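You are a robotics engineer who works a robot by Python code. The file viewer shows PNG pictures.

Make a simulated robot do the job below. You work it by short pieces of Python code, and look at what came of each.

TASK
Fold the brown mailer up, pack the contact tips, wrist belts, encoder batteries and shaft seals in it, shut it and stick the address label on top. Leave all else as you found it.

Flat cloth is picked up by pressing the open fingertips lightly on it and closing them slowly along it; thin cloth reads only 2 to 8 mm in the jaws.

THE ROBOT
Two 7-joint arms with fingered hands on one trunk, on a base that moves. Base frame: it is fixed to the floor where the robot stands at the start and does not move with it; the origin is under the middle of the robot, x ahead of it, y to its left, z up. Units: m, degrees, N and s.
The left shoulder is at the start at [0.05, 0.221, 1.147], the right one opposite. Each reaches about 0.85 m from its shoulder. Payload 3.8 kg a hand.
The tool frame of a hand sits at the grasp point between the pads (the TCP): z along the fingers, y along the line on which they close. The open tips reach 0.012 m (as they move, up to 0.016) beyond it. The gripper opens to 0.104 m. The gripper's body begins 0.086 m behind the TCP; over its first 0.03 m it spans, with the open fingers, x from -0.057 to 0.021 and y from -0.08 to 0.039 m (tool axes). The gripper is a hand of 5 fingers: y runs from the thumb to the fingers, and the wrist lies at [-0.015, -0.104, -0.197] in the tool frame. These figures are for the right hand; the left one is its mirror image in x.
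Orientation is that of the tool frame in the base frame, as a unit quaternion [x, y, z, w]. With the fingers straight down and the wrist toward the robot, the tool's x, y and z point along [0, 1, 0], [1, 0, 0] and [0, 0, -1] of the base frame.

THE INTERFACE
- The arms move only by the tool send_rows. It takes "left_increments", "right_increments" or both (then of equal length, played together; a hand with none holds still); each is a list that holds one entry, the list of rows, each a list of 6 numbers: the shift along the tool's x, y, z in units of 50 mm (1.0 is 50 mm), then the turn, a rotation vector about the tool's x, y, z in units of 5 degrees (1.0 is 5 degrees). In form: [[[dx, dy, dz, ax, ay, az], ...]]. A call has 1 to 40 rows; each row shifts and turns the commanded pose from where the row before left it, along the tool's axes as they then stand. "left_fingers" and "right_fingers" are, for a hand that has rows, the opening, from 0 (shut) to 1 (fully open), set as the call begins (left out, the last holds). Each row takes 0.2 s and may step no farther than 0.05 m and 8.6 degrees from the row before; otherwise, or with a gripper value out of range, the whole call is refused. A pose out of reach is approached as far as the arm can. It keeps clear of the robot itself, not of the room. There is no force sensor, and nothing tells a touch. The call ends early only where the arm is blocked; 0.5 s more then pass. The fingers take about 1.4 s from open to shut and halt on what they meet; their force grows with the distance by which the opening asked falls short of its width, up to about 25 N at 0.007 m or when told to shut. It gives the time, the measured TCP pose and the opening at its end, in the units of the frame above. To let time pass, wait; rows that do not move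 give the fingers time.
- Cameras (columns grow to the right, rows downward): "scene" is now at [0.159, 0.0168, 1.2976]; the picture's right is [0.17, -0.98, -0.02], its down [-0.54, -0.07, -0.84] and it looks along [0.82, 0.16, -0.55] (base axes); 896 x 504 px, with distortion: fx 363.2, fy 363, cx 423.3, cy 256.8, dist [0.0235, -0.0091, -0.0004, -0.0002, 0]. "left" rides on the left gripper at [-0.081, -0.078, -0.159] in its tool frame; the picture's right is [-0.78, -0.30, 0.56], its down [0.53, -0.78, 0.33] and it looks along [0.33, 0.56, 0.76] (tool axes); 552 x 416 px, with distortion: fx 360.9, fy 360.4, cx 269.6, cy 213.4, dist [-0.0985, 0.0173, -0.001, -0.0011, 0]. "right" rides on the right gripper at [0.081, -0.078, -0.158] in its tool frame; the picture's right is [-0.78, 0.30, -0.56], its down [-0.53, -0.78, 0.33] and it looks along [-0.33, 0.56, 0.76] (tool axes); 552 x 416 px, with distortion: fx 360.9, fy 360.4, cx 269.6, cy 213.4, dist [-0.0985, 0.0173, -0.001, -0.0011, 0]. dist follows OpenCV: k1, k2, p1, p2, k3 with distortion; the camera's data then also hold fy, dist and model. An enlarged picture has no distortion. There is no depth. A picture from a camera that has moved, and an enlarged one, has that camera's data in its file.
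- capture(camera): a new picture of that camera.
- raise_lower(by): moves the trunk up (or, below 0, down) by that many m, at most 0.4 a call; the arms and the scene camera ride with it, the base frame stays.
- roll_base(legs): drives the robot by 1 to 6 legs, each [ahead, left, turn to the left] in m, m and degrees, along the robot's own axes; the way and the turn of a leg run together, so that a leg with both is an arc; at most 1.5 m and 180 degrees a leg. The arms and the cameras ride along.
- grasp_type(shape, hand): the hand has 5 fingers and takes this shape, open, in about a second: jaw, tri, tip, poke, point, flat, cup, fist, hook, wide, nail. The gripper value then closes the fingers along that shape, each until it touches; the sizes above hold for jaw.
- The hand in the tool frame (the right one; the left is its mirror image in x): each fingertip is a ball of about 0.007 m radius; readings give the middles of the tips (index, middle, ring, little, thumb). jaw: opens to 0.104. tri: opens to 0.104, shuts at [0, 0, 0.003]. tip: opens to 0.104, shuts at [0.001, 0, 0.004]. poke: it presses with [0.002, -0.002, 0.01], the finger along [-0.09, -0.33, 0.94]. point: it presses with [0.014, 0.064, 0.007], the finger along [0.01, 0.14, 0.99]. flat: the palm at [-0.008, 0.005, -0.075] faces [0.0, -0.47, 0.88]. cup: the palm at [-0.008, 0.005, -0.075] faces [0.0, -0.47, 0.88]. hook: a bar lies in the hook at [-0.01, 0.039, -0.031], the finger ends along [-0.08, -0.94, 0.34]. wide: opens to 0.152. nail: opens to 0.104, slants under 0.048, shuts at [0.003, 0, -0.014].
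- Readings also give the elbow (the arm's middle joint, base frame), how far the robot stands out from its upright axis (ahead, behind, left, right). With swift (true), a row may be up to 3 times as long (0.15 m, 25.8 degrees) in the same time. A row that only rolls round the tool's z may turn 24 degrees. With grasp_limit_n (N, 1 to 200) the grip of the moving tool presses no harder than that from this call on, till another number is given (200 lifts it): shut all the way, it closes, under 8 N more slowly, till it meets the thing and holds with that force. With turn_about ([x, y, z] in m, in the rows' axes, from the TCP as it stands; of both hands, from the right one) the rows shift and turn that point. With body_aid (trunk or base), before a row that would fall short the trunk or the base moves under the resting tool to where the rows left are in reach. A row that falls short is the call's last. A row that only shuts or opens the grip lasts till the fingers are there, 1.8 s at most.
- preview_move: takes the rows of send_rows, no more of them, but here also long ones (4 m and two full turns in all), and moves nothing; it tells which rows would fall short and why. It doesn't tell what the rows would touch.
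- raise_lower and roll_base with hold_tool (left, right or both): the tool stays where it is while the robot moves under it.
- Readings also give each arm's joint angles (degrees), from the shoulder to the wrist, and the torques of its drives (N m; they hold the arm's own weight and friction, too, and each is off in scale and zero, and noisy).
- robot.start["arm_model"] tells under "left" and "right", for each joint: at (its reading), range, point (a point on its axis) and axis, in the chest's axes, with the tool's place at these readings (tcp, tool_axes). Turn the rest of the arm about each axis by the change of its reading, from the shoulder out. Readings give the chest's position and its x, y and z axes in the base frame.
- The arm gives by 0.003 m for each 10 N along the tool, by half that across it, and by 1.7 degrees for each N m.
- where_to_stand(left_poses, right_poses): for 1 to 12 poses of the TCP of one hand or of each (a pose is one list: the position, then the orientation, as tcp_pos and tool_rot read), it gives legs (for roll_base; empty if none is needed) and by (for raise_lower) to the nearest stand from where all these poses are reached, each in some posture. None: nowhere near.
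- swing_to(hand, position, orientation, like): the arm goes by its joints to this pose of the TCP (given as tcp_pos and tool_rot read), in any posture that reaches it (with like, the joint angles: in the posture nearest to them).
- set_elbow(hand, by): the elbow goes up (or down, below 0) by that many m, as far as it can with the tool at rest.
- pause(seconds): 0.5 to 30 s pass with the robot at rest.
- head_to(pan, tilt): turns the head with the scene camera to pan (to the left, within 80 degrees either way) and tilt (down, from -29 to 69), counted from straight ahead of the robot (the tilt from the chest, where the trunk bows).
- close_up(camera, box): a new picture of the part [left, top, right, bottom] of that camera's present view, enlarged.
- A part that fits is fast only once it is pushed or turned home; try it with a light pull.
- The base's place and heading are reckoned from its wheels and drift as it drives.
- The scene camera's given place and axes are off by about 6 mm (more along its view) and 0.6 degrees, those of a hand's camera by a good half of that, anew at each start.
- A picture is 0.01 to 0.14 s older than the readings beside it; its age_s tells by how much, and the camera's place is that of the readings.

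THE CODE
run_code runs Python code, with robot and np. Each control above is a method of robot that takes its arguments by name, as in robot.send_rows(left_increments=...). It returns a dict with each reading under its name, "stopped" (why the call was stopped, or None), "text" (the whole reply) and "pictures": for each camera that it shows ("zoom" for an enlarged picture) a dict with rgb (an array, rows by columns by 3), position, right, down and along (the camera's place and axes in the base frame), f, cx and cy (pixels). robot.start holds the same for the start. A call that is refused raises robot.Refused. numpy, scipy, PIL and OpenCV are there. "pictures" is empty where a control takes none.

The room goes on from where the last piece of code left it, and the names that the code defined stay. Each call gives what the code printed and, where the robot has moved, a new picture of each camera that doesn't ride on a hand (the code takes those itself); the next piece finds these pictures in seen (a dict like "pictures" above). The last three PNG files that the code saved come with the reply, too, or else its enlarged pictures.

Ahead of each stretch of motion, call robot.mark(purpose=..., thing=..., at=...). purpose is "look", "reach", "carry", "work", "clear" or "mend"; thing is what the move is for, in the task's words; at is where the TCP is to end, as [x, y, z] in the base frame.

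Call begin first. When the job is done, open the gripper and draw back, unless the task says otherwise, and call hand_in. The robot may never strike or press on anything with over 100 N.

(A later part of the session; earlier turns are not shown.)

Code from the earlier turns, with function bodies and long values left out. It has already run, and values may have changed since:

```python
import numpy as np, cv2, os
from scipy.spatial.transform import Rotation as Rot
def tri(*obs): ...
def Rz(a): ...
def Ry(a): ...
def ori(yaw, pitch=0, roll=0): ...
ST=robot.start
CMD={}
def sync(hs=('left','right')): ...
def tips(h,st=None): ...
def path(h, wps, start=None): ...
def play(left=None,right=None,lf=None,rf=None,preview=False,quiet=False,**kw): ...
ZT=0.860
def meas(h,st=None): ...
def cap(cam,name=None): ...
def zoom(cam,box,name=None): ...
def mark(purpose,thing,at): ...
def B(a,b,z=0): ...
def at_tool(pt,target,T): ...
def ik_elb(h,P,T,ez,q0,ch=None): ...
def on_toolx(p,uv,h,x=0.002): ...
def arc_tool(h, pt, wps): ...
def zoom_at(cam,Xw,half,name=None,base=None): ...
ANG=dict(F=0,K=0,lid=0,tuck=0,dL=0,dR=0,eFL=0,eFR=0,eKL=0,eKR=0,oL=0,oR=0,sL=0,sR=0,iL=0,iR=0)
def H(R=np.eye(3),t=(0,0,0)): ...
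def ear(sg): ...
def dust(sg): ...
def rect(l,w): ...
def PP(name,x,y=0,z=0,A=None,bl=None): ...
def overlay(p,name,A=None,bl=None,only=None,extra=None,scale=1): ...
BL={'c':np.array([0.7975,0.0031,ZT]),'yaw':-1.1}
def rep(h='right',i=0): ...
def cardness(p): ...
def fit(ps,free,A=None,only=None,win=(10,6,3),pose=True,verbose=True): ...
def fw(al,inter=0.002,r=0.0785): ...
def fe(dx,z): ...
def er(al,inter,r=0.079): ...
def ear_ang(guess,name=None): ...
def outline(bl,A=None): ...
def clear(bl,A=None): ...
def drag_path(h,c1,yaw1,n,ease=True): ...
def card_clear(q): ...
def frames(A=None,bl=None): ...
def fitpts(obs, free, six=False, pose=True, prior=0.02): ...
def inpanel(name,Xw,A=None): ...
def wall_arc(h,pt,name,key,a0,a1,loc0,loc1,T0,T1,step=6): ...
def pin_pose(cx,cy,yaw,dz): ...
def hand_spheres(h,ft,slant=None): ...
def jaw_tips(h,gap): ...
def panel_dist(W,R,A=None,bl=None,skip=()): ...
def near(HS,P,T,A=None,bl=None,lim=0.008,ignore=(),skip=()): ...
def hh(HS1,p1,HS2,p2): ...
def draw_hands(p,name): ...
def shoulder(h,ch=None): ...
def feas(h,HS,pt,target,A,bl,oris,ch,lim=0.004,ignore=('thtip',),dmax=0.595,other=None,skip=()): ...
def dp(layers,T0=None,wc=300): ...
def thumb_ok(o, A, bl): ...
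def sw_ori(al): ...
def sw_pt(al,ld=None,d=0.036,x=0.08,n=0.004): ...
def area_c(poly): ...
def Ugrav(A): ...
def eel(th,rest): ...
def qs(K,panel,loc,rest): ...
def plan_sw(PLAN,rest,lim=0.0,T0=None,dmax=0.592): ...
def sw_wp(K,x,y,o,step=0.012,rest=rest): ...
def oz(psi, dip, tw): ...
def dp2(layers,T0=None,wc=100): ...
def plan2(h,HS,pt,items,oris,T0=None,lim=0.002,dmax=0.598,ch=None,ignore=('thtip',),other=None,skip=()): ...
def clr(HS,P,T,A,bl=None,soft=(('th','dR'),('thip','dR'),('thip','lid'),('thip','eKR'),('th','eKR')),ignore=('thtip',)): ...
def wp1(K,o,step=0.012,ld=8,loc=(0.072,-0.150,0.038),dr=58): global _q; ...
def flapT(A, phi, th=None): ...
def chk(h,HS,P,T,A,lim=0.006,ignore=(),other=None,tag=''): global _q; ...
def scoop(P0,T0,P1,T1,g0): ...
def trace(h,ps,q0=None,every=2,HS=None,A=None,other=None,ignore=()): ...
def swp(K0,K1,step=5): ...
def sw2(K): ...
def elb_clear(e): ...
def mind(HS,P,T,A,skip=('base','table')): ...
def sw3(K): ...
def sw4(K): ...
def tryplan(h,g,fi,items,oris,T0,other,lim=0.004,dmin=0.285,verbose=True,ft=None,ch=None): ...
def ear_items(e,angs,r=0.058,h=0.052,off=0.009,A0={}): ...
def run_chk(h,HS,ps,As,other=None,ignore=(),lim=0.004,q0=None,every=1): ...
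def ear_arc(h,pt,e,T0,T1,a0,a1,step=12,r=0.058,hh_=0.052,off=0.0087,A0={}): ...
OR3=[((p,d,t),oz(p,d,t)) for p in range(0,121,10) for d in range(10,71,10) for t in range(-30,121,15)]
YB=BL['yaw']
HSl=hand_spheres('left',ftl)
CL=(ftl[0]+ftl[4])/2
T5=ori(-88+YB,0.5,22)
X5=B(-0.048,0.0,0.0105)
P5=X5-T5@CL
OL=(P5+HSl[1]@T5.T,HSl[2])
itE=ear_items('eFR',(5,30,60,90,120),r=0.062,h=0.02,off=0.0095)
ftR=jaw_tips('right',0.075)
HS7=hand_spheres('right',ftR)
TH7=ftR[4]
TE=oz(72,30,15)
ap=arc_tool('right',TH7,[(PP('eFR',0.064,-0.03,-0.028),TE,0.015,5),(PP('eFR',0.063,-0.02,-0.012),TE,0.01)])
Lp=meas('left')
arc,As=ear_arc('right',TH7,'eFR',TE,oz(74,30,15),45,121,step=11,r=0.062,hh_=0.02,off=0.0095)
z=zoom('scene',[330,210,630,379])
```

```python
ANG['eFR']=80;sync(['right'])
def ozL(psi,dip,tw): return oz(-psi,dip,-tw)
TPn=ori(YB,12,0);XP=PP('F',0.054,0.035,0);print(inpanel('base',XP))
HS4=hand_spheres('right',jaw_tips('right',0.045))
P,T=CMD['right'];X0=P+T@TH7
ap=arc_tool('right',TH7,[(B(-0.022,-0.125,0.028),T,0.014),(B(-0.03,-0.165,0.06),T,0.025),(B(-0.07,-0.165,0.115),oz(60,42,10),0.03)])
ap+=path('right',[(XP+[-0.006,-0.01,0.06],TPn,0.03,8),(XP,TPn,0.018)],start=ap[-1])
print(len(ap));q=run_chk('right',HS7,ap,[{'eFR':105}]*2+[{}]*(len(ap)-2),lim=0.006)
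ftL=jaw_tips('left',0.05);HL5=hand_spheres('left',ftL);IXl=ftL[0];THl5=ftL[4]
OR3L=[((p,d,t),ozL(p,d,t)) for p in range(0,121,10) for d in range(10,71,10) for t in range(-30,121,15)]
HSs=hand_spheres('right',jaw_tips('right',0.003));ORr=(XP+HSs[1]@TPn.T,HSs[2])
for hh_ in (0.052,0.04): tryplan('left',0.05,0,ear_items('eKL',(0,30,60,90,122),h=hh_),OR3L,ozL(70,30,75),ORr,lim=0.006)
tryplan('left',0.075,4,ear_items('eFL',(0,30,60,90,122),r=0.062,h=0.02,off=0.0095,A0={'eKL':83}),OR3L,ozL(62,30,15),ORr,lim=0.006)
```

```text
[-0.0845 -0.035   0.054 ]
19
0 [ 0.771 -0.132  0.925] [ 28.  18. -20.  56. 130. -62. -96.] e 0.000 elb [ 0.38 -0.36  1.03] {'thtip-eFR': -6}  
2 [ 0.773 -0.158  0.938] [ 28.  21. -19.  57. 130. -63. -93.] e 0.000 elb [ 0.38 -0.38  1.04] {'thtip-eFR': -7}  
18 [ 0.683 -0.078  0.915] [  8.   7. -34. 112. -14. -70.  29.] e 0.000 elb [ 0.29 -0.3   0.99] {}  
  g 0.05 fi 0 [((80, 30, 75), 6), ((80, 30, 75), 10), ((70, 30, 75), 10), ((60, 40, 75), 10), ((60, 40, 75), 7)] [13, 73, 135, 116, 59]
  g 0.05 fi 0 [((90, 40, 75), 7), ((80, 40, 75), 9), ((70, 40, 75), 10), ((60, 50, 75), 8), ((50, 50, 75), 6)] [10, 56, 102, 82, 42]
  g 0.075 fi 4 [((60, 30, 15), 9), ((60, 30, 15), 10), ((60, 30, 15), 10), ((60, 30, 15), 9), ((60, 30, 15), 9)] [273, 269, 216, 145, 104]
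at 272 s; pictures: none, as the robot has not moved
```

```python
TeL=ozL(78,32,75)
Pl,Tl=meas('left');X0=Pl+Tl@IXl
apL=path('left',[(Pl+[0,0,0.004],Tl,0.016),(Pl+[-0.005,0.01,0.05],Tl,0.03)])
Pq,Tq=apL[-1]
def arc_from(h,pt,wps,start):
    ps=path(h,wps,start=(start[0]+start[1]@pt,start[1]));return [(p-T@pt,T) for p,T in ps]
apL+=arc_from('left',IXl,[(B(0.0,0.16,0.10),ozL(70,55,40),0.035,8),(B(0.05,0.25,0.075),ozL(74,38,68),0.03,8),(B(0.105,0.245,0.056),TeL,0.025,6),(B(0.106,0.188,0.052),TeL,0.02)],apL[-1])
arcL,As=ear_arc('left',IXl,'eKL',TeL,ozL(64,38,75),0,122)
print(len(apL),len(arcL))
q=run_chk('left',HL5,apL,[{}]*len(apL),lim=0.006,ignore=())
q=run_chk('left',HL5,arcL,As,other=(HSs,(XP,TPn)),ignore=('f0tip',),q0=q,lim=0.006)
print([hh(HL5,a,HS7,b)[2] for a,b in zip(apL,ap)])
qq=trace('left',apL+arcL,every=4)
qq=trace('right',ap,every=3)
```

```text
23 11
0 [ 0.76 -0.03  0.87] [ 68.  30. -90.  72.  99. -39. -63.] e 0.000 elb [0.48 0.28 1.17] {'f0tip-base': -4, 'f1tip-base': 0, 'thtip-base': -4, 'f0tip-table': -1, 'f1tip-table': 3, 'thtip-table': -1}  card 0.257
1 [ 0.762 -0.031  0.879] [ 69.  30. -89.  73.  99. -39. -63.] e 0.000 elb [0.48 0.28 1.17] {'f0tip-base': 4, 'thtip-base': 4}  card 0.256
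16 [0.748 0.228 0.923] [ 24.  64. -46.  81. 164. -26. -56.] e 0.000 elb [0.31 0.41 1.14] {}  card 0.057
17 [0.766 0.228 0.918] [ 29.  60. -49.  74. 162. -29. -53.] e 0.000 elb [0.33 0.4  1.13] {}  card 0.040
18 [0.784 0.228 0.912] [ 33.  55. -51.  66. 161. -33. -50.] e 0.000 elb [0.35 0.39 1.13] {}  card 0.031
19 [0.802 0.229 0.906] [ 38.  50. -53.  57. 160. -38. -48.] e 0.000 elb [0.37 0.37 1.12] {}  card 0.030
20 [0.805 0.21  0.905] [ 38.  49. -53.  59. 159. -35. -48.] e 0.000 elb [0.37 0.37 1.12] {}  card 0.048
21 [0.808 0.191 0.903] [ 38.  48. -54.  61. 159. -33. -48.] e 0.000 elb [0.38 0.36 1.11] {}  card 0.065
22 [0.811 0.172 0.902] [ 38.  47. -55.  62. 158. -30. -47.] e 0.000 elb [0.38 0.36 1.11] {}  card 0.082
10 [0.753 0.071 0.91 ] [ 29.  54. -59. 100. 164.  16. -51.] e 0.000 elb [0.34 0.38 1.11] {'f0-eKL': 6} ('cam', 'cam', 80) card 0.222
[34, 41, 51, 65, 106, 130, 151, 174, 180, 187, 195, 203, 212, 226, 220, 240, 262, 269, 276]
3 [ 0.757 -0.021  0.925] [ 73.  35. -89.  80.  99. -42. -58.] e 0.000 elb [0.48 0.3  1.19]   card 0.254
7 [0.739 0.058 0.932] [ 63.  54. -82.  91. 113. -29. -53.] e 0.000 elb [0.41 0.38 1.18]   card 0.200
11 [0.721 0.128 0.943] [ 44.  67. -68.  98. 137. -18. -56.] e 0.000 elb [0.34 0.42 1.18]   card 0.151
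15 [0.74  0.207 0.929] [ 26.  66. -49.  86. 163. -23. -60.] e 0.000 elb [0.31 0.42 1.15]   card 0.076
19 [0.802 0.229 0.906] [ 38.  50. -53.  57. 160. -38. -48.] e 0.000 elb [0.37 0.37 1.12]   card 0.030
23 [0.793 0.166 0.904] [ 34.  51. -54.  71. 159. -24. -47.] e 0.000 elb [0.36 0.37 1.11]   card 0.092
27 [0.756 0.139 0.909] [ 25.  57. -51.  89. 161.  -7. -48.] e 0.000 elb [0.32 0.39 1.12]   card 0.141
31 [0.745 0.094 0.911] [ 26.  57. -55.  99. 162.   9. -49.] e 0.000 elb [0.33 0.39 1.12]   card 0.201
33 [0.753 0.071 0.91 ] [ 29.  54. -59. 100. 164.  16. -51.] e 0.000 elb [0.34 0.38 1.11]   card 0.222
2 [ 0.773 -0.158  0.938] [ 28.  21. -19.  57. 130. -63. -93.] e 0.000 elb [ 0.38 -0.38  1.04]   
5 [ 0.759 -0.185  0.976] [ 21.  30. -18.  76. 128. -53. -83.] e 0.000 elb [ 0.35 -0.42  1.04]   
8 [ 0.727 -0.172  1.005] [ 16.  50. -30. 107. 103. -20. -46.] e 0.000 elb [ 0.31 -0.5   1.09]   
11 [ 0.702 -0.13   0.99 ] [  6.  23. -20. 121.  24. -51.   9.] e 0.000 elb [ 0.28 -0.39  1.  ]   
14 [ 0.677 -0.088  0.975] [ 11.   6. -33. 120. -11. -80.  26.] e 0.000 elb [ 0.31 -0.3   0.99]   
17 [ 0.682 -0.081  0.93 ] [  8.   7. -34. 114. -13. -72.  28.] e 0.000 elb [ 0.29 -0.3   0.99]   
18 [ 0.683 -0.078  0.915] [  8.   7. -34. 112. -14. -70.  29.] e 0.000 elb [ 0.29 -0.3   0.99]
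at 272 s; pictures: none, as the robot has not moved
```

```python
mark('reach','brown mailer: front wall',XP)
r=play(left=apL[:12],right=ap,lf=0.48,rf=0.43)
z=zoom('scene',[230,60,630,376],'z.png')
fit(z,['F'],win=(5,3),only=['base','oL','oR','iL','iR','F','eFL'])
print([inpanel('F',t).round(4) for t in tips('right')])
pr=cap('right','r.png')
```

```text
left [0.7219 0.13   0.94  ] err mm [ 1.1  1.8 -3.2] 0.2deg gap 0.0494 q [ 42  67 -65  98 137 -18 -57] elb [0.34 0.42 1.18]
right [ 0.6826 -0.0787  0.9155] err mm [-0.5 -0.2  0. ] 0.5deg gap 0.0435 q [ 17  18 -45 113  -8 -72  44] elb [ 0.33 -0.35  1.  ]
fit c [ 0.7622 -0.036 ] yaw 7.60 {'F': 86.3} n 83 med 0.49
[array([0.0543, 0.026 , 0.0327]), array([0.0539, 0.0428, 0.0329]), array([0.0572, 0.0588, 0.034 ]), array([0.0705, 0.0756, 0.0325]), array([ 0.0468,  0.032 , -0.0263])]
at 277 s; pictures: scene, z.png, r.png
```

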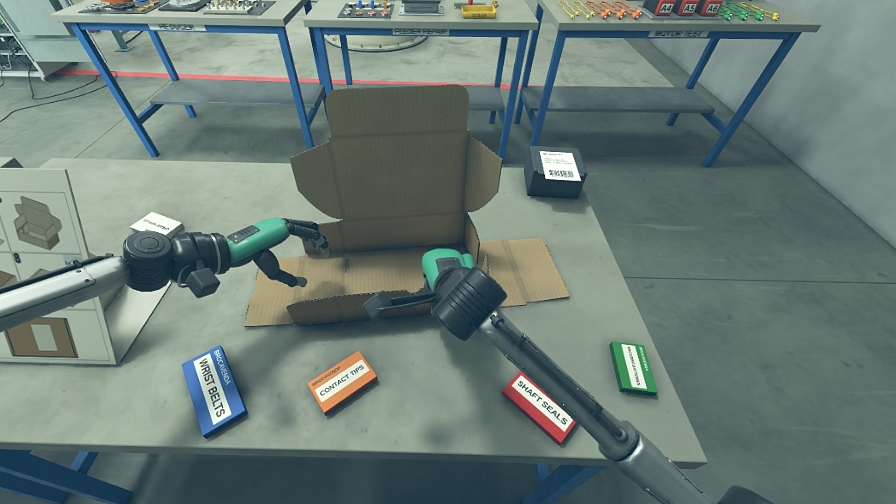

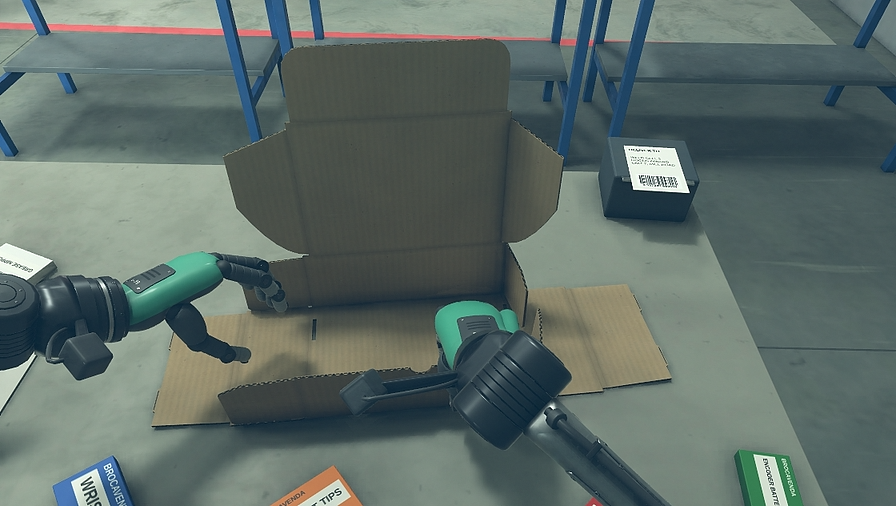

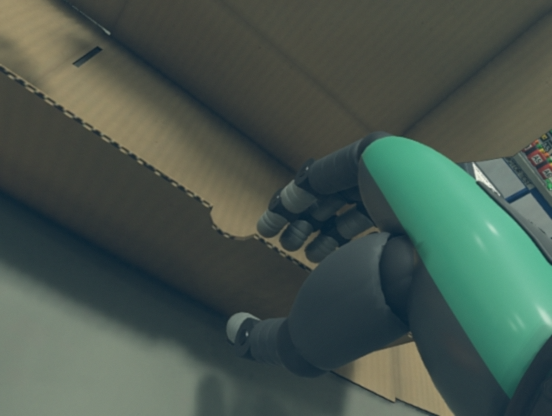

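```python
P,T=CMD['right']
r=play(right=[(P+[-0.001,0,0],T),(P+[-0.002,0,0],T)]+[(P+[-0.002,0,0],T)]*3,rf=0.0,grasp_limit_n=22)
P,T=meas('right');print(((tips('right')-P)@T).round(4),ST['clock'])
```

```text
right [ 0.6802 -0.0796  0.9155] err mm [-0.9 -1.1  0. ] 0.4deg gap 0.0011 q [ 17  19 -45 113  -8 -72  44] elb [ 0.33 -0.36  1.  ]
[[ 0.0065  0.0047  0.0037]
 [-0.0118  0.0061  0.0037]
 [-0.0272  0.0061  0.001 ]
 [-0.043   0.0099 -0.0116]
 [-0.     -0.0108  0.0026]] 278.5
at 279 s; pictures: scene
```

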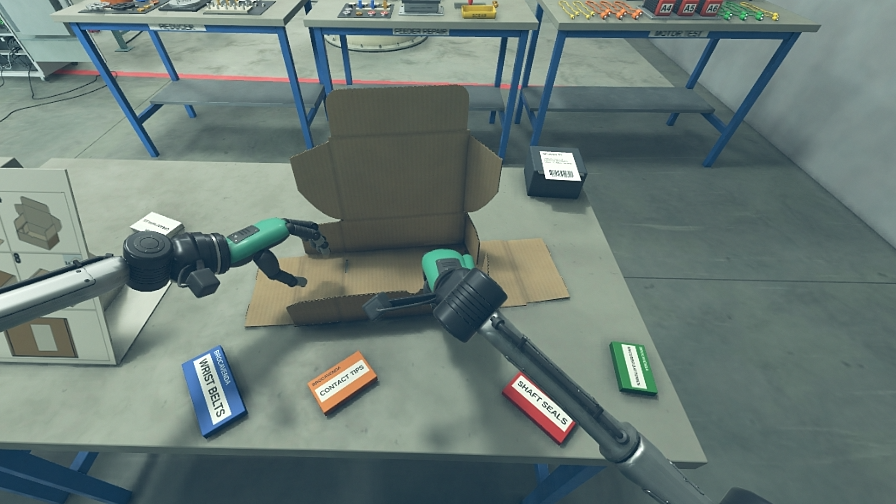

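```python
sync(['left'])
c1=(0.75,-0.102);dr=drag_path('right',c1,-3.0,10)
BL0=dict(BL);BL1={'c':np.array([0.75,-0.102,ZT]),'yaw':0.0,'pitch':0,'roll':0}
def Bn(a,b,z,bl): return PP('base',a,b,z-0.0015,bl=bl)
apL=arc_tool('left',IXl,[(Bn(0.03,0.265,0.085,BL1),ozL(76,37,68),0.008,3.6)])
print(len(apL))
for i,(P,T) in enumerate(apL[:10]):
    s=(i+1)/10;bl={'c':BL0['c']+(BL1['c']-BL0['c'])*s,'yaw':BL0['yaw']*(1-s)};print(i,near(HL5,P,T,None,bl,lim=0.012),end=' ')
q=trace('left',apL,every=5)
mark('carry','brown mailer',dr[-1][0])
r=play(left=apL,right=dr)
BL.update(BL1)
z=zoom('scene',[280,60,680,376],'z.png')
fit(z,['F'],win=(14,8,3),only=['base','oL','oR','iL','iR','F','eFL'])
overlay(z,'o.png')
```

```text
11
0 {} 1 {} 2 {} 3 {} 4 {} 5 {} 6 {} 7 {} 8 {} 9 {} 4 [0.734 0.148 0.936] [ 34.  65. -57.  92. 150. -20. -58.] e 0.000 elb [0.33 0.41 1.16]   card 0.120
9 [0.747 0.166 0.933] [ 28.  63. -51.  88. 161. -20. -55.] e 0.000 elb [0.32 0.41 1.14]   card 0.101
10 [0.75  0.17  0.933] [ 27.  62. -50.  87. 162. -20. -54.] e 0.000 elb [0.32 0.41 1.14]   card 0.098
left [0.7498 0.1692 0.9333] err mm [ 0.2 -0.5  0.1] 0.3deg gap 0.0494 q [ 21  59 -40  87 148 -21 -44] elb [0.32 0.4  1.12]
right [ 0.6614 -0.1301  0.9159] err mm [-1.1 -1.3  0.4] 0.5deg gap 0.0 q [ 11  22 -41 119 -14 -78  50] elb [ 0.3  -0.37  1.  ]
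fit c [ 0.754  -0.1093] yaw -7.17 {'F': 83.3} n 88 med 0.49
at 281 s; pictures: scene, z.png, o.png
```

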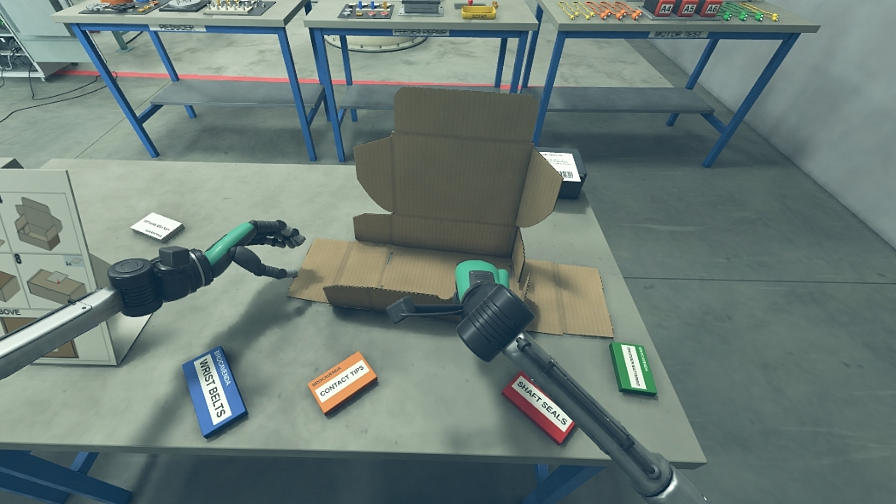

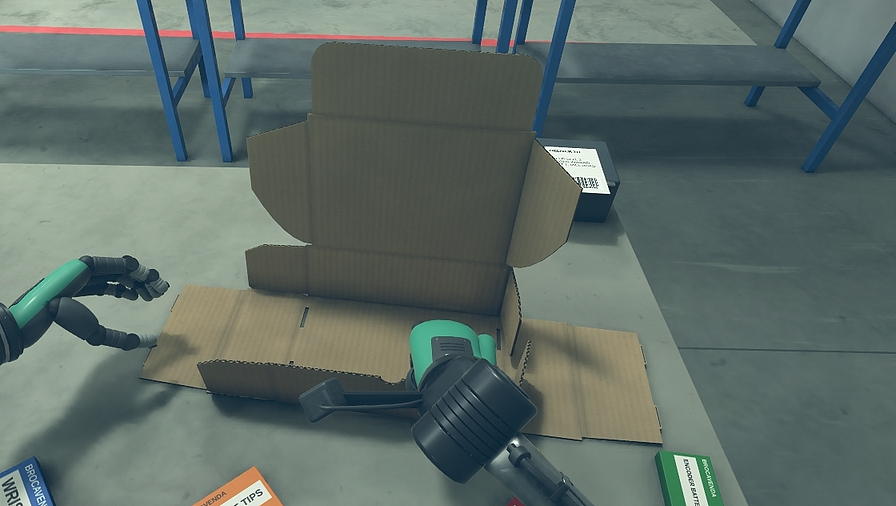

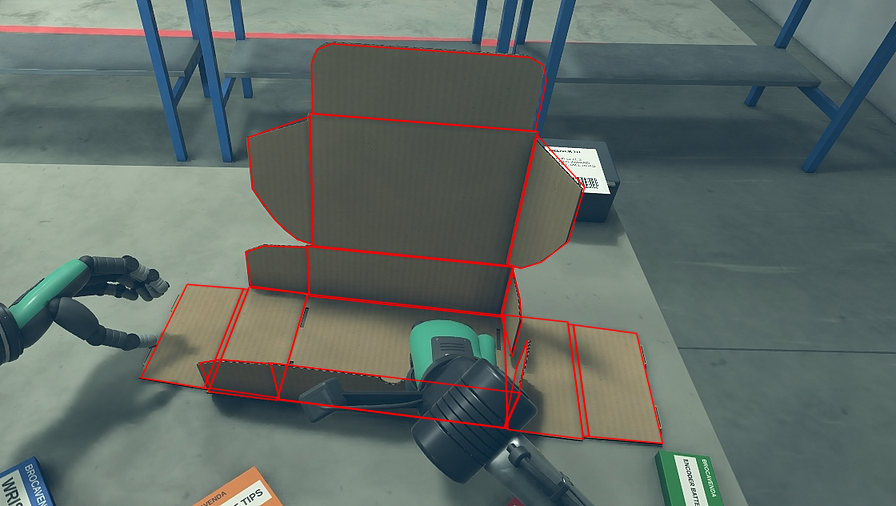

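```python
YB=BL['yaw'];sync(['right']);Rp=meas('right')
TeL=Rz(YB)@ozL(74,33,75);TeL1=Rz(YB)@ozL(60,38,75)
apL=arc_tool('left',IXl,[(B(0.10,0.24,0.058),TeL,0.025,6),(B(0.106,0.188,0.052),TeL,0.02)])
arcL,As=ear_arc('left',IXl,'eKL',TeL,TeL1,0,122)
q=run_chk('left',HL5,apL,[{}]*len(apL),lim=0.006)
q=run_chk('left',HL5,arcL,As,other=(HSs,Rp),ignore=('f0tip',),q0=q,lim=0.006)
P,T=CMD['right']
mark('work','brown mailer: back left ear',arcL[4][0])
r=play(left=apL+arcL[:5],right=path('right',[(P+[0.002,0,-0.0035],T,0.0015)]))
ANG['eKL']=55
z=zoom('scene',[280,170,680,396])
fit(z,['F'],win=(10,6,3),only=['base','oL','oR','iL','iR','F','eFL'])
overlay(z,'o.png')
```

```text
6 [0.852 0.088 0.904] [ 44.  34. -53.  54. 141. -29. -37.] e 0.000 elb [0.42 0.3  1.1 ] {'f0tip-eKL': 5}  card 0.152
7 [0.851 0.07  0.902] [ 44.  33. -54.  55. 141. -27. -37.] e 0.000 elb [0.42 0.3  1.09] {}  card 0.165
0 [0.833 0.068 0.904] [ 41.  37. -55.  64. 140. -21. -34.] e 0.000 elb [0.41 0.32 1.09] {'f0-eKL': 5, 'f1tip-eKL': 5} ('cam', 'cam', 199) card 0.166
9 [ 0.769 -0.001  0.911] [ 50.  47. -83.  94. 154.  20. -31.] e 0.000 elb [0.41 0.35 1.13] {'flange-eFL': 4, 'palm-eFL': 6} ('cam', 'cam', 70) card 0.239
10 [ 0.771 -0.013  0.91 ] [ 51.  45. -85.  94. 156.  24. -33.] e 0.000 elb [0.41 0.35 1.13] {'flange-eFL': 2, 'palm-eFL': 4} ('cam', 'cam', 61) card 0.246
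left [0.79   0.0524 0.9116] err mm [-0.2  0.   2.8] 0.3deg gap 0.0499 q [ 39  48 -64  84 130  -2 -16] elb [0.38 0.36 1.11]
right [ 0.6644 -0.1299  0.9143] err mm [1.  0.3 1.9] 0.2deg gap 0.0 q [ 11  22 -41 119 -14 -77  50] elb [ 0.3  -0.37  1.  ]
fit c [ 0.7534 -0.1094] yaw -7.36 {'F': 86.0} n 64 med 0.44
at 285 s; pictures: scene, o.png
```

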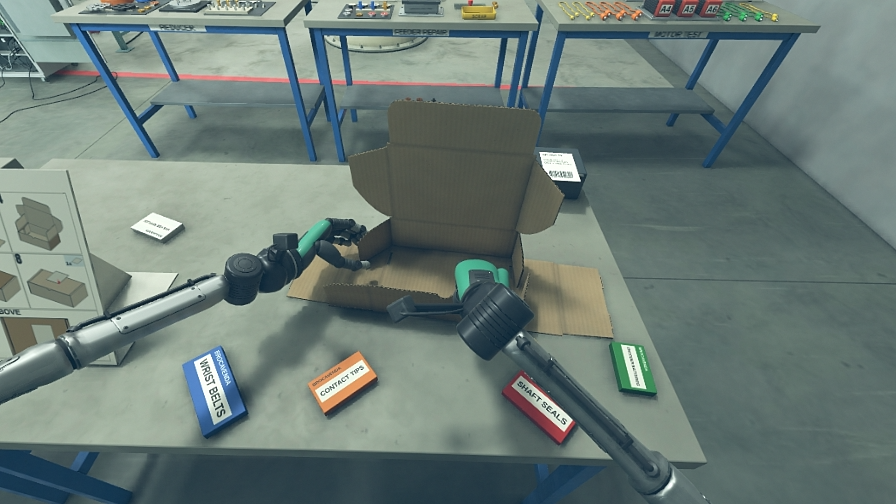

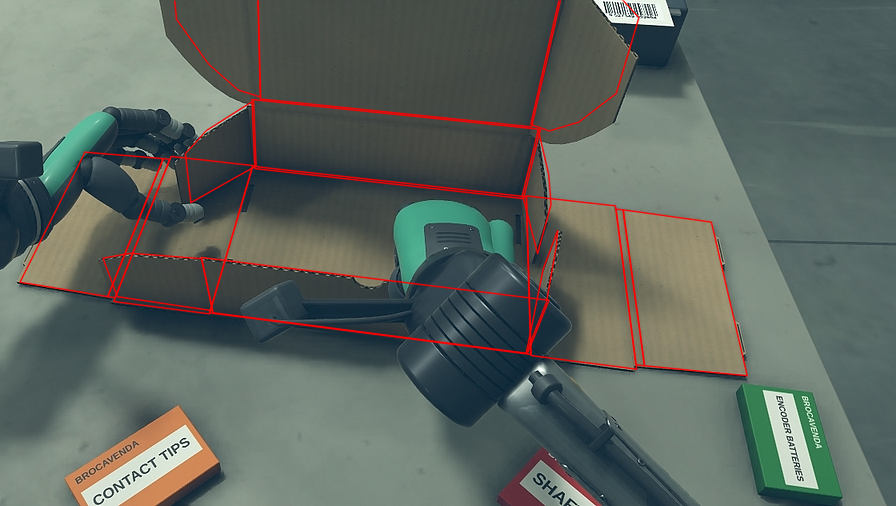

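```python
Tn=CMD['left'][1]
arcL,As=ear_arc('left',IXl,'eKL',Tn,Rz(YB)@ozL(72,38,75),55,125,hh_=0.048)
q=run_chk('left',HL5,arcL,As,other=(HSs,Rp),ignore=('f0tip',),lim=0.006)
mark('work','brown mailer: back left ear',arcL[-1][0])
r=play(left=arcL)
ANG['eKL']=125
z=zoom('scene',[280,170,680,396])
fit(z,['F'],win=(10,6,3),only=['base','oL','oR','iL','iR','F','eFL'])
overlay(z,'o.png')
```

```text
5 [ 0.772 -0.009  0.906] [ 55.  45. -86.  87. 137.   6. -16.] e 0.000 elb [0.42 0.35 1.14] {'flange-eFL': 5, 'f0-eKL': 5} ('cam', 'cam', 91) card 0.222
left [ 0.7724 -0.0085  0.9073] err mm [0.4 0.9 1. ] 0.1deg gap 0.0498 q [ 55  46 -87  87 135   6 -14] elb [0.42 0.35 1.14]
fit c [ 0.7528 -0.111 ] yaw -7.93 {'F': 89.3} n 60 med 0.48
at 286 s; pictures: scene, o.png
```

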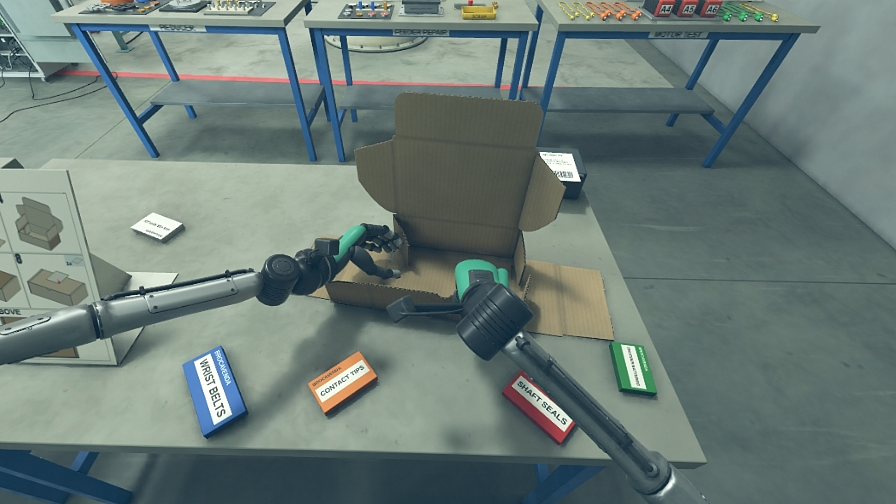

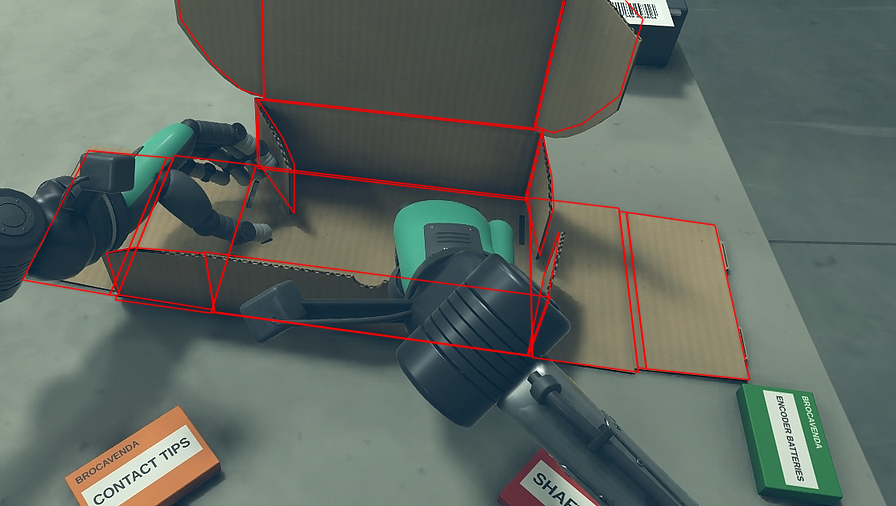

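```python
ANG.update(eKL=82,F=86.5);BL['yaw']=-7.6;BL['c']=np.array([0.7532,-0.110,ZT]);YB=BL['yaw']
ftL7=jaw_tips('left',0.075);HL7=hand_spheres('left',ftL7);THl7=ftL7[4]
TEl=Rz(YB)@ozL(62,31,15);Tn=CMD['left'][1]
apL=arc_tool('left',THl7,[(B(-0.035,0.16,0.04),Tn,0.02),(B(-0.05,0.235,0.05),Rz(YB)@ozL(68,34,45),0.03,8),(B(-0.10,0.235,0.04),Rz(YB)@ozL(64,32,22),0.025,8),(B(-0.112,0.205,0.03),TEl,0.02),(PP('eFL',0.062,0.024,-0.0125),TEl,0.015)])
arcL,As=ear_arc('left',THl7,'eFL',TEl,Rz(YB)@ozL(72,31,15),0,122,step=11,r=0.062,hh_=0.024,off=0.0095)
print(len(apL),len(arcL))
q=run_chk('left',HL7,apL,[{'eKL':100}]*2+[{}]*(len(apL)-2),lim=0.006,other=(HSs,Rp))
q=run_chk('left',HL7,arcL,As,other=(HSs,Rp),ignore=('thtip',),q0=q,lim=0.006)
```

```text
15 12
0 [0.775 0.007 0.908] [ 52.  47. -83.  87. 133.   3. -14.] e 0.000 elb [0.41 0.35 1.14] {'f0-eKL': 2, 'f0tip-eKL': -8, 'f1tip-eKL': 2} ('cam', 'cam', 105) card 0.214
14 [0.698 0.075 0.923] [  9.  36. -21.  80. 144. -53. -98.] e 0.000 elb [0.3  0.32 1.04] {'thtip-eFL': 3} ('f0tip', 'f0', 159) card 0.142
11 [ 0.753 -0.024  0.928] [ 30.  22. -33.  58. 138. -59. -96.] e 0.000 elb [0.39 0.25 1.04] {} ('f0tip', 'f0', 92) card 0.211
at 286 s; pictures: none, as the robot has not moved
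```

```python
mark('reach','brown mailer: front left ear',apL[-1][0])
r=play(left=apL,lf=0.72,quiet=True)
mark('work','brown mailer: front left ear',arcL[4][0])
r=play(left=arcL[:5])
ANG['eFL']=51
z=zoom('scene',[280,170,680,396])
fit(z,['F'],win=(10,6,3),only=['base','oL','oR','iL','iR'])
overlay(z,'o.png')
```

```text
left [0.7501 0.0511 0.927 ] err mm [1.  0.4 0.2] 0.3deg gap 0.0754 q [ 23  26 -21  64 134 -61 -94] elb [0.36 0.28 1.03]
fit c [ 0.7505 -0.1113] yaw -7.72 {'F': 86.5} n 52 med 0.57
at 292 s; pictures: scene, o.png
```

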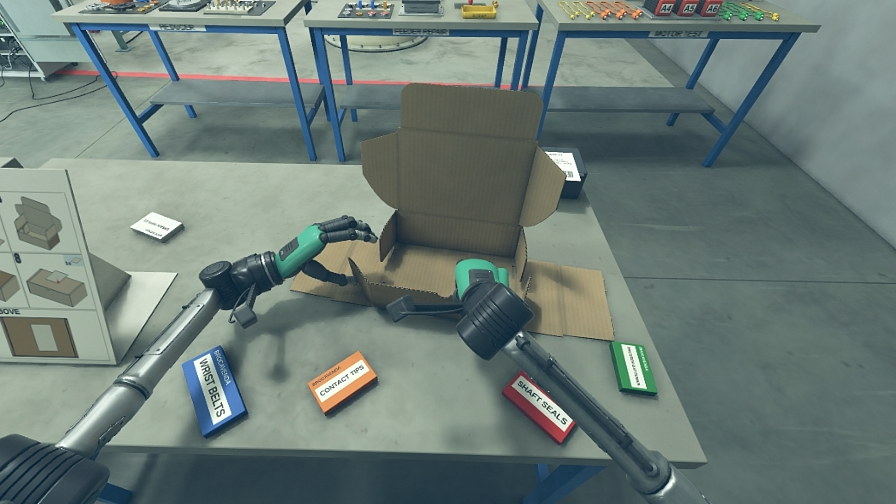

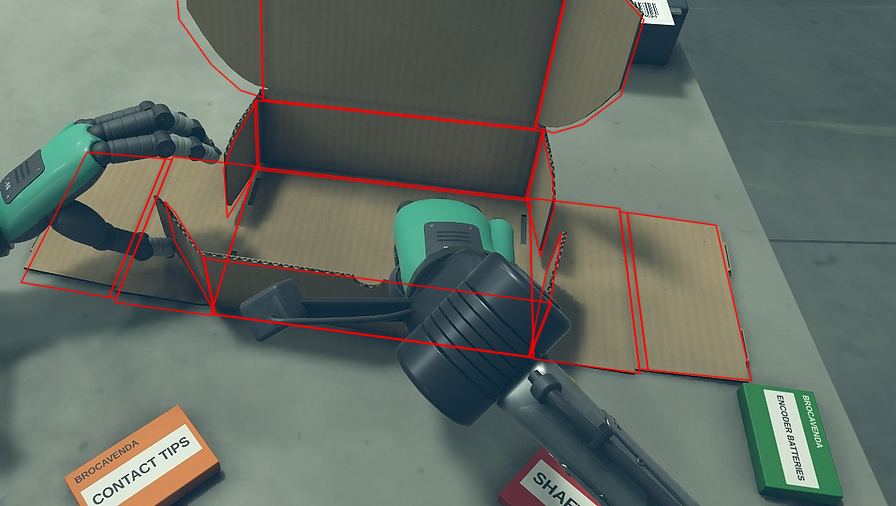

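```python
BL['yaw']=-8.8;BL['c']=np.array([0.755,-0.111,ZT])
arcL,As=ear_arc('left',THl7,'eFL',CMD['left'][1],Rz(YB)@ozL(72,31,15),51,123,step=11,r=0.062,hh_=0.024,off=0.0095)
mark('work','brown mailer: front left ear',arcL[-1][0])
r=play(left=arcL)
ANG['eFL']=122
z=zoom('scene',[250,170,650,396],'z.png')
fit(z,['F'],win=(12,6,3),only=['base','oL','oR','iL','iR','F'])
overlay(z,'o.png')
```

```text
left [ 0.7582 -0.0249  0.928 ] err mm [1.5 0.3 0.3] 0.2deg gap 0.0752 q [ 30  19 -27  57 131 -62 -94] elb [0.4  0.24 1.04]
fit c [ 0.7591 -0.1146] yaw -10.63 {'F': 86.5} n 48 med 0.47
at 294 s; pictures: scene, z.png, o.png
```

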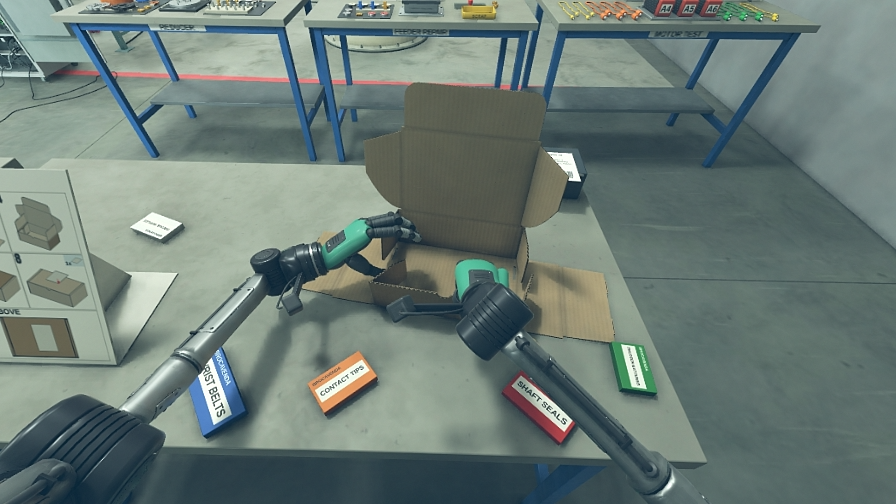

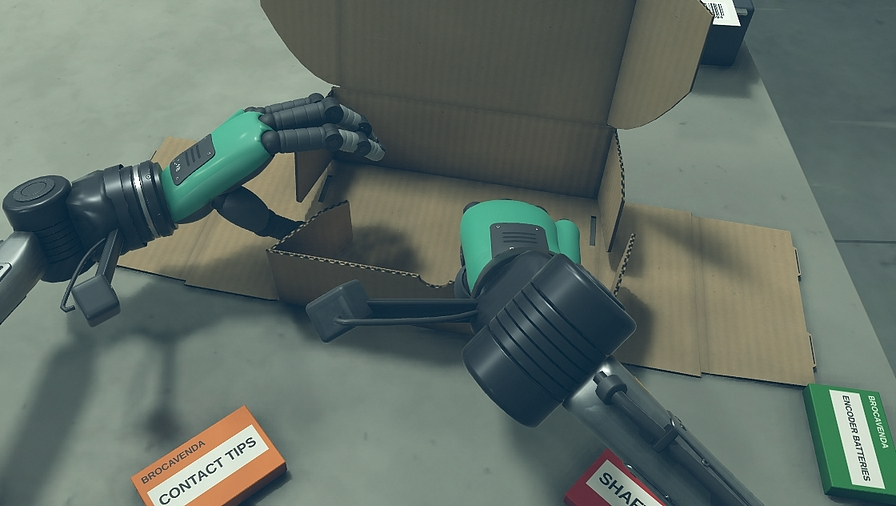

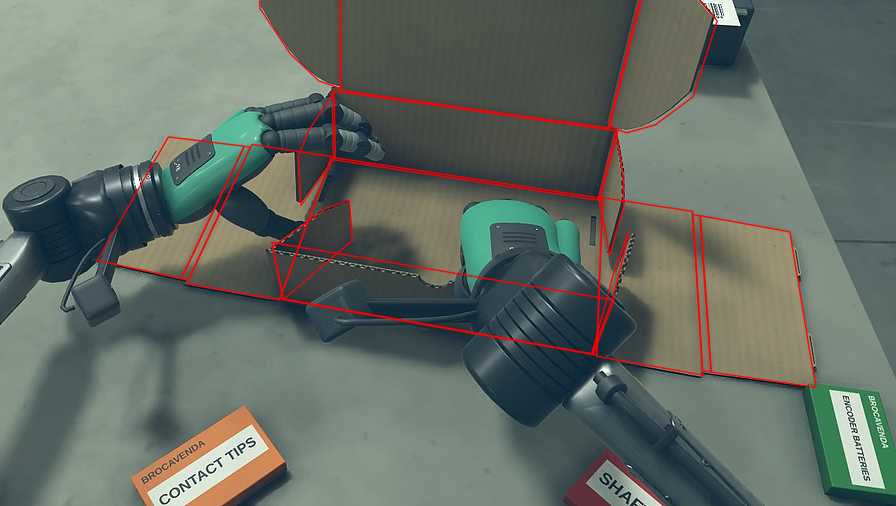

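```python
ANG.update(eFL=81,K=81,lid=-2,F=86)
BLs=dict(BL);BL.update({'c':np.array([0.755,-0.108,ZT]),'yaw':-2.0,'pitch':0,'roll':0})
GAP=0.056
def side_geo(h):
    sd=1 if h=='left' else -1;S='L' if h=='left' else 'R';ft=jaw_tips(h,GAP);return sd,S,ft,hand_spheres(h,ft)
def sori(h,psi,dip,tw): return Rz(BL['yaw'])@(ozL(psi,dip,tw) if h=='left' else oz(psi,dip,tw))
def s1_pose(h,al,s,a,o,off=0.0095):
    sd,S,ft,HS=side_geo(h);A={'o'+S:al};T=sori(h,*o)
    X=PP('o'+S,s,-sd*a,-off,A);return (at_tool(ft[4],X,T),T),A
S1=[(12,0.148,-0.062,(25,27,66)),(24,0.14,-0.062,(28,25,78)),(34,0.11,-0.063,(30,25,78)),(45,0.08,-0.064,(30,25,64)),(58,0.067,-0.064,(30,27,48)),(72,0.066,-0.064,(27,31,30)),(88,0.066,-0.064,(22,36,12))]
def s2_pose(h,f,s,ht,dip,psi,ai=-0.018,al=89):
    sd,S,ft,HS=side_geo(h);A={'o'+S:al,'s'+S:f/2,'i'+S:f/2,'eF'+S:90,'eK'+S:90}
    Xi=PP('i'+S,s,-sd*ai,-0.0085,A);v=ft[0]-ft[4];D=np.linalg.norm(v)
    Xt=PP('o'+S,ht,-sd*ai,-0.0095,A);da=np.sqrt(max(0,D*D-np.sum((Xi-Xt)**2)));Xt=PP('o'+S,ht,-sd*(ai-da),-0.0095,A)
    zp=sori(h,psi,dip,0)[:,2];u=(Xi-Xt)/np.linalg.norm(Xi-Xt)
    R,_=Rot.align_vectors([u,zp],[v/D,[0,0,1]],weights=[1000,1]);T=R.as_matrix()
    return (at_tool(ft[4],Xt,T),T),A,da
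S2=[(10,0.04,0.066,38,20),(35,0.04,0.068,40,14),(60,0.04,0.066,45,8),(90,0.045,0.06,52,0),(118,0.051,0.05,58,0)]
sd,S,ft,HL=side_geo('left');_q=np.array(ST['left_joint angles'])
RpL=(PP('F',0.054,0.035,0),ori(BL['yaw']+4,12,0))
T=sori('left',25,27,60)
for a in (-0.105,-0.062): chk('left',HL,at_tool(ft[4],B(a,0.277,0.0105),T),T,{'oL':12},other=(HSs,RpL),tag='E')
for x in S1:
    (P,T),A=s1_pose('left',*x);chk('left',HL,P,T,A,other=(HSs,RpL),tag=x[0],ignore=('thtip',))
for x in S2:
    (P,T),A,da=s2_pose('left',*x);chk('left',HL,P,T,A,other=(HSs,RpL),tag=(x[0],round(da,3)),ignore=('thtip','f0tip'))
BL.update(BLs)
```

```text
E [0.678 0.197 0.888] {'thtip-table': 2, 'thip-table': 3} dw 0.421 [-23.   1.   8. 106. 140.  -5. -85.] 0.000 [0.14 0.17 1.  ] ('cam', 'cam', 173)
E [0.721 0.196 0.888] {'thtip-table': 2, 'thip-table': 3} dw 0.445 [-15.   3.   7. 100. 140.  -2. -85.] 0.000 [0.18 0.18 0.99] ('cam', 'cam', 168)
12 [0.721 0.196 0.897] {'thip-iL': -4, 'th-iL': 5} dw 0.430 [-16.   5.   4. 104. 144.   6. -82.] 0.000 [0.18 0.19 0.99] ('cam', 'cam', 164)
24 [0.72  0.184 0.918] {'thip-iL': -6, 'th-iL': 5} dw 0.406 [-17.   9.   1. 110. 154.  17. -79.] 0.000 [0.17 0.21 0.99] ('cam', 'cam', 163)
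34 [0.719 0.148 0.923] {'thip-iL': -6, 'th-iL': 5} dw 0.400 [-17.   7.  -3. 111. 152.  18. -80.] 0.000 [0.17 0.19 0.99] ('cam', 'cam', 132)
45 [0.718 0.11  0.927] {'thip-oL': -4, 'thip-sL': -3, 'thip-iL': -2} dw 0.411 [-17.   1.  -3. 109. 142.   7. -87.] 0.000 [0.17 0.16 0.99] ('cam', 'cam', 92)
58 [0.718 0.084 0.936] {'thip-oL': -1, 'thip-sL': 5, 'f0-iL': 2, 'f0tip-iL': 2} dw 0.416 [-16.   2.  -4. 107. 135.  -1. -94.] 0.000 [0.18 0.17 0.99] ('cam', 'cam', 71)
72 [0.717 0.061 0.949] {'thip-oL': 2, 'f0-iL': -5, 'f0tip-iL': -5} dw 0.408 [ -15.    7.   -9.  109.  129.   -1. -100.] 0.000 [0.18 0.19 0.99] ('cam', 'cam', 55)
88 [0.715 0.033 0.957] {'thip-oL': 4, 'f0-iL': -8, 'f0tip-iL': -8} dw 0.397 [ -10.   18.  -19.  112.  129.    8. -106.] 0.000 [0.21 0.24 0.99] ('cam', 'cam', 41)
(10, np.float64(0.035)) [0.722 0.032 0.959] {'thip-oL': 4, 'f0-iL': 4} dw 0.417 [ -14.    2.   -9.  107.  127.   -9. -120.] 0.000 [0.19 0.16 0.99] ('cam', 'cam', 53)
(35, np.float64(0.035)) [0.722 0.022 0.96 ] {'thip-oL': 6} dw 0.404 [  -7.   22.  -22.  110.  131.    5. -121.] 0.000 [0.22 0.26 1.  ] ('cam', 'cam', 57)
(60, np.float64(0.032)) [0.724 0.014 0.954] {} dw 0.399 [   6.   38.  -37.  111.  142.   14. -128.] 0.000 [0.28 0.33 1.04] ('cam', 'cam', 66)
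(90, np.float64(0.022)) [0.729 0.005 0.942] {} dw 0.410 [  33.   51.  -63.  109.  161.   13. -137.] 0.000 [0.36 0.37 1.11] ('f0', 'f0', 83)
(118, np.float64(0.026)) [0.728 0.001 0.925] {'f1tip-iL': 3} dw 0.413 [  90.   45. -125.  108.  164.   24. -104.] 0.000 [0.46 0.35 1.25] ('cam', 'cam', 60)
at 294 s; pictures: none, as the robot has not moved
```

```python
P,T=meas('right');CMDr=CMD['right'];CMD['right']=(P,T)
dr=drag_path('right',(0.757,-0.108),-1.0,7);CMD['right']=CMDr
BL1={'c':np.array([0.757,-0.108,ZT]),'yaw':-2.0,'pitch':0,'roll':0}
def tilt_pose(P,T,bl,ang,rot=0.6):
    Rb=Rz(bl['yaw']);piv=Bn(0.0855,0,0,bl);R=Rb@Ry(ang)@Rb.T;return (piv+R@(P-piv),Rb@Ry(ang*rot)@Rb.T@T)
lift=[tilt_pose(*dr[-1],BL1,a) for a in (2,4.5,7,9.5,11.5)]
print(lift[-1][0]-dr[-1][0])
psR=[CMD['right']]*4+dr+lift
THs=ft[4];Tn=CMD['left'][1];TE0=Rz(-2)@ozL(25,27,60)
apL=arc_tool('left',THs,[(B(-0.025,0.135,0.032),Tn,0.016),(B(-0.035,0.20,0.055),Rz(YB)@ozL(62,30,25),0.025,7),(Bn(-0.10,0.265,0.075,BL1),Rz(-4)@ozL(42,28,45),0.03,7),(Bn(-0.135,0.277,0.045,BL1),TE0,0.02,7),(Bn(-0.125,0.277,0.02,BL1),TE0,0.012)])
print(len(psR),len(apL))
q=run_chk('left',HL,apL,[{'eFL':105}]*2+[{}]*(len(apL)-2),lim=0.008,other=(HSs,Rp))
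mark('reach','brown mailer: left side wall',apL[-1][0])
r=play(left=apL,right=psR,lf=GAP/0.104)
print(((tips('left')-meas('left')[0])@meas('left')[1]).round(4))
BL.update(BL1);BL['pitch']=11;BL['c']=BL['c']+[0.0016,0,0.0163]
z=zoom('scene',[230,60,680,396],'z.png')
overlay(z,'o.png')
pl=cap('left','l.png')
```

```text
[ 0.01459379 -0.00050963  0.03401944]
16 20
0 [ 0.762 -0.014  0.926] [ 31.  19. -27.  54. 132. -64. -95.] e 0.000 elb [0.4  0.24 1.04] {'thtip-eFL': -9, 'thip-eFL': 4} ('f0tip', 'f0', 105) card 0.208
1 [ 0.766 -0.002  0.925] [ 32.  19. -26.  51. 132. -66. -96.] e 0.000 elb [0.4  0.24 1.05] {'thtip-eFL': 3, 'f3tip-eKL': 5} ('f0tip', 'f0', 116) card 0.199
2 [0.771 0.009 0.923] [ 34.  19. -26.  47. 132. -68. -97.] e 0.000 elb [0.41 0.24 1.05] {'thtip-eFL': -9, 'f2tip-eKL': 6, 'f3tip-eKL': 4} ('f0tip', 'f0', 128) card 0.191
19 [0.66  0.198 0.897] [-27.   1.   9. 110. 138.  -4. -82.] e 0.000 elb [0.12 0.17 1.01] {} ('cam', 'cam', 158) card 0.253
left [0.6614 0.1968 0.8982] err mm [ 0.9 -1.4  1. ] 0.3deg gap 0.0557 q [-27   0   9 110 130  -5 -76] elb [0.12 0.16 1.  ]
right [ 0.679  -0.1389  0.949 ] err mm [-0.8 -0.1 -0.5] 0.6deg gap 0.0 q [ 19  24 -36 119   7 -81  38] elb [ 0.34 -0.39  1.02]
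[[-0.0053  0.0346  0.0044]
 [ 0.0109  0.0352  0.0041]
 [ 0.0284  0.0364 -0.0007]
 [ 0.0429  0.0378 -0.012 ]
 [ 0.0002 -0.0359  0.0025]]
at 299 s; pictures: scene, z.png, o.png, l.png
```

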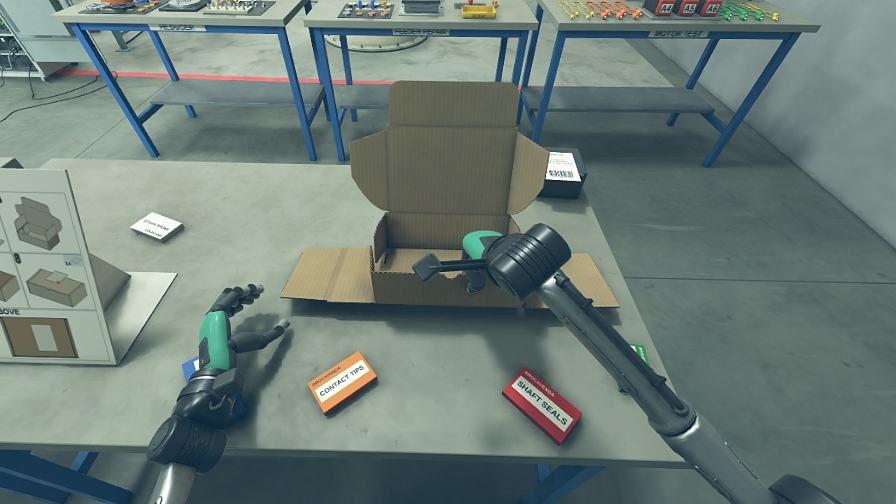

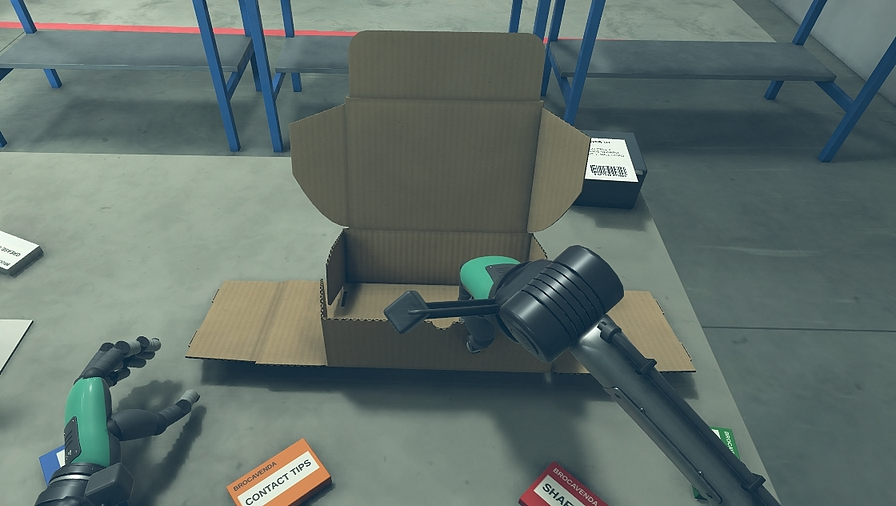

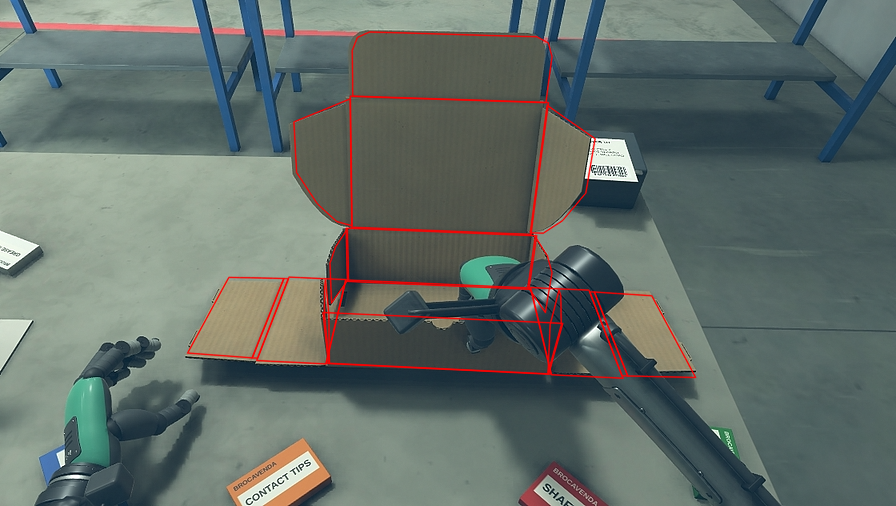

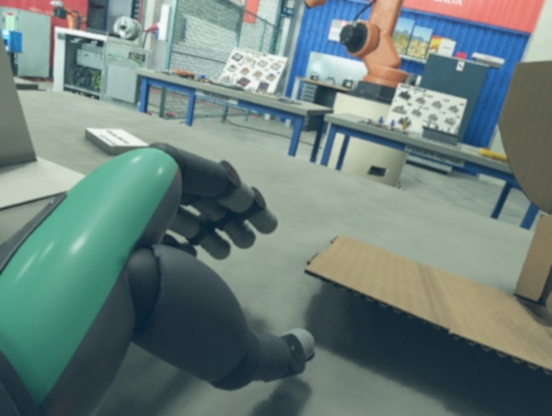

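```python
print(tri((z,(186,357)),(pl,(305,269))))
obs=[(z,'iL',0.0767,0.0785,(186,357)),(pl,'iL',0.0767,0.0785,(305,268)),(z,'iL',0.0767,-0.0785,(224,281)),(pl,'iL',0.0767,-0.0785,(338,236)),(z,'iR',0.0767,-0.0785,(696,371)),(z,'iR',0.0767,0.0785,(652,292)),(z,'oL',0.08,0.0855,(254,364)),(pl,'oL',0.08,0.0855,(449,331)),(z,'dL',0.07,-0.132,(291,124)),(z,'dR',0.07,0.132,(590,136)),(z,'lid',0,0.118,(346,228)),(z,'F',0.0785,-0.1257,(325,319))]
fitpts(obs,['K','lid','F','oL','oR'],six=True,prior=0.3)
print(PP('iL',0.0767,0.0785),PP('iL',0.0767,-0.0785),tips('left')[4])
overlay(pl,'o.png',scale=2)
```

```text
(array([0.68579888, 0.18565783, 0.89486233]), [0.0008, 0.0008])
c [ 0.7556 -0.1057  0.8757] ypr [-1.2 11.6  0. ] {'K': 79.9, 'lid': -3.2, 'F': 81.8, 'oL': 0.2, 'oR': 2.6} res [1.9 1.5 0.9 4.6 0.4 2.4 0.4 1.5 0.3 0.7 2.8 5.1]
[0.68543049 0.18697293 0.89369891] [0.83919267 0.18364224 0.86215373] [0.64217561 0.17177722 0.88089678]
at 299 s; pictures: o.png
```

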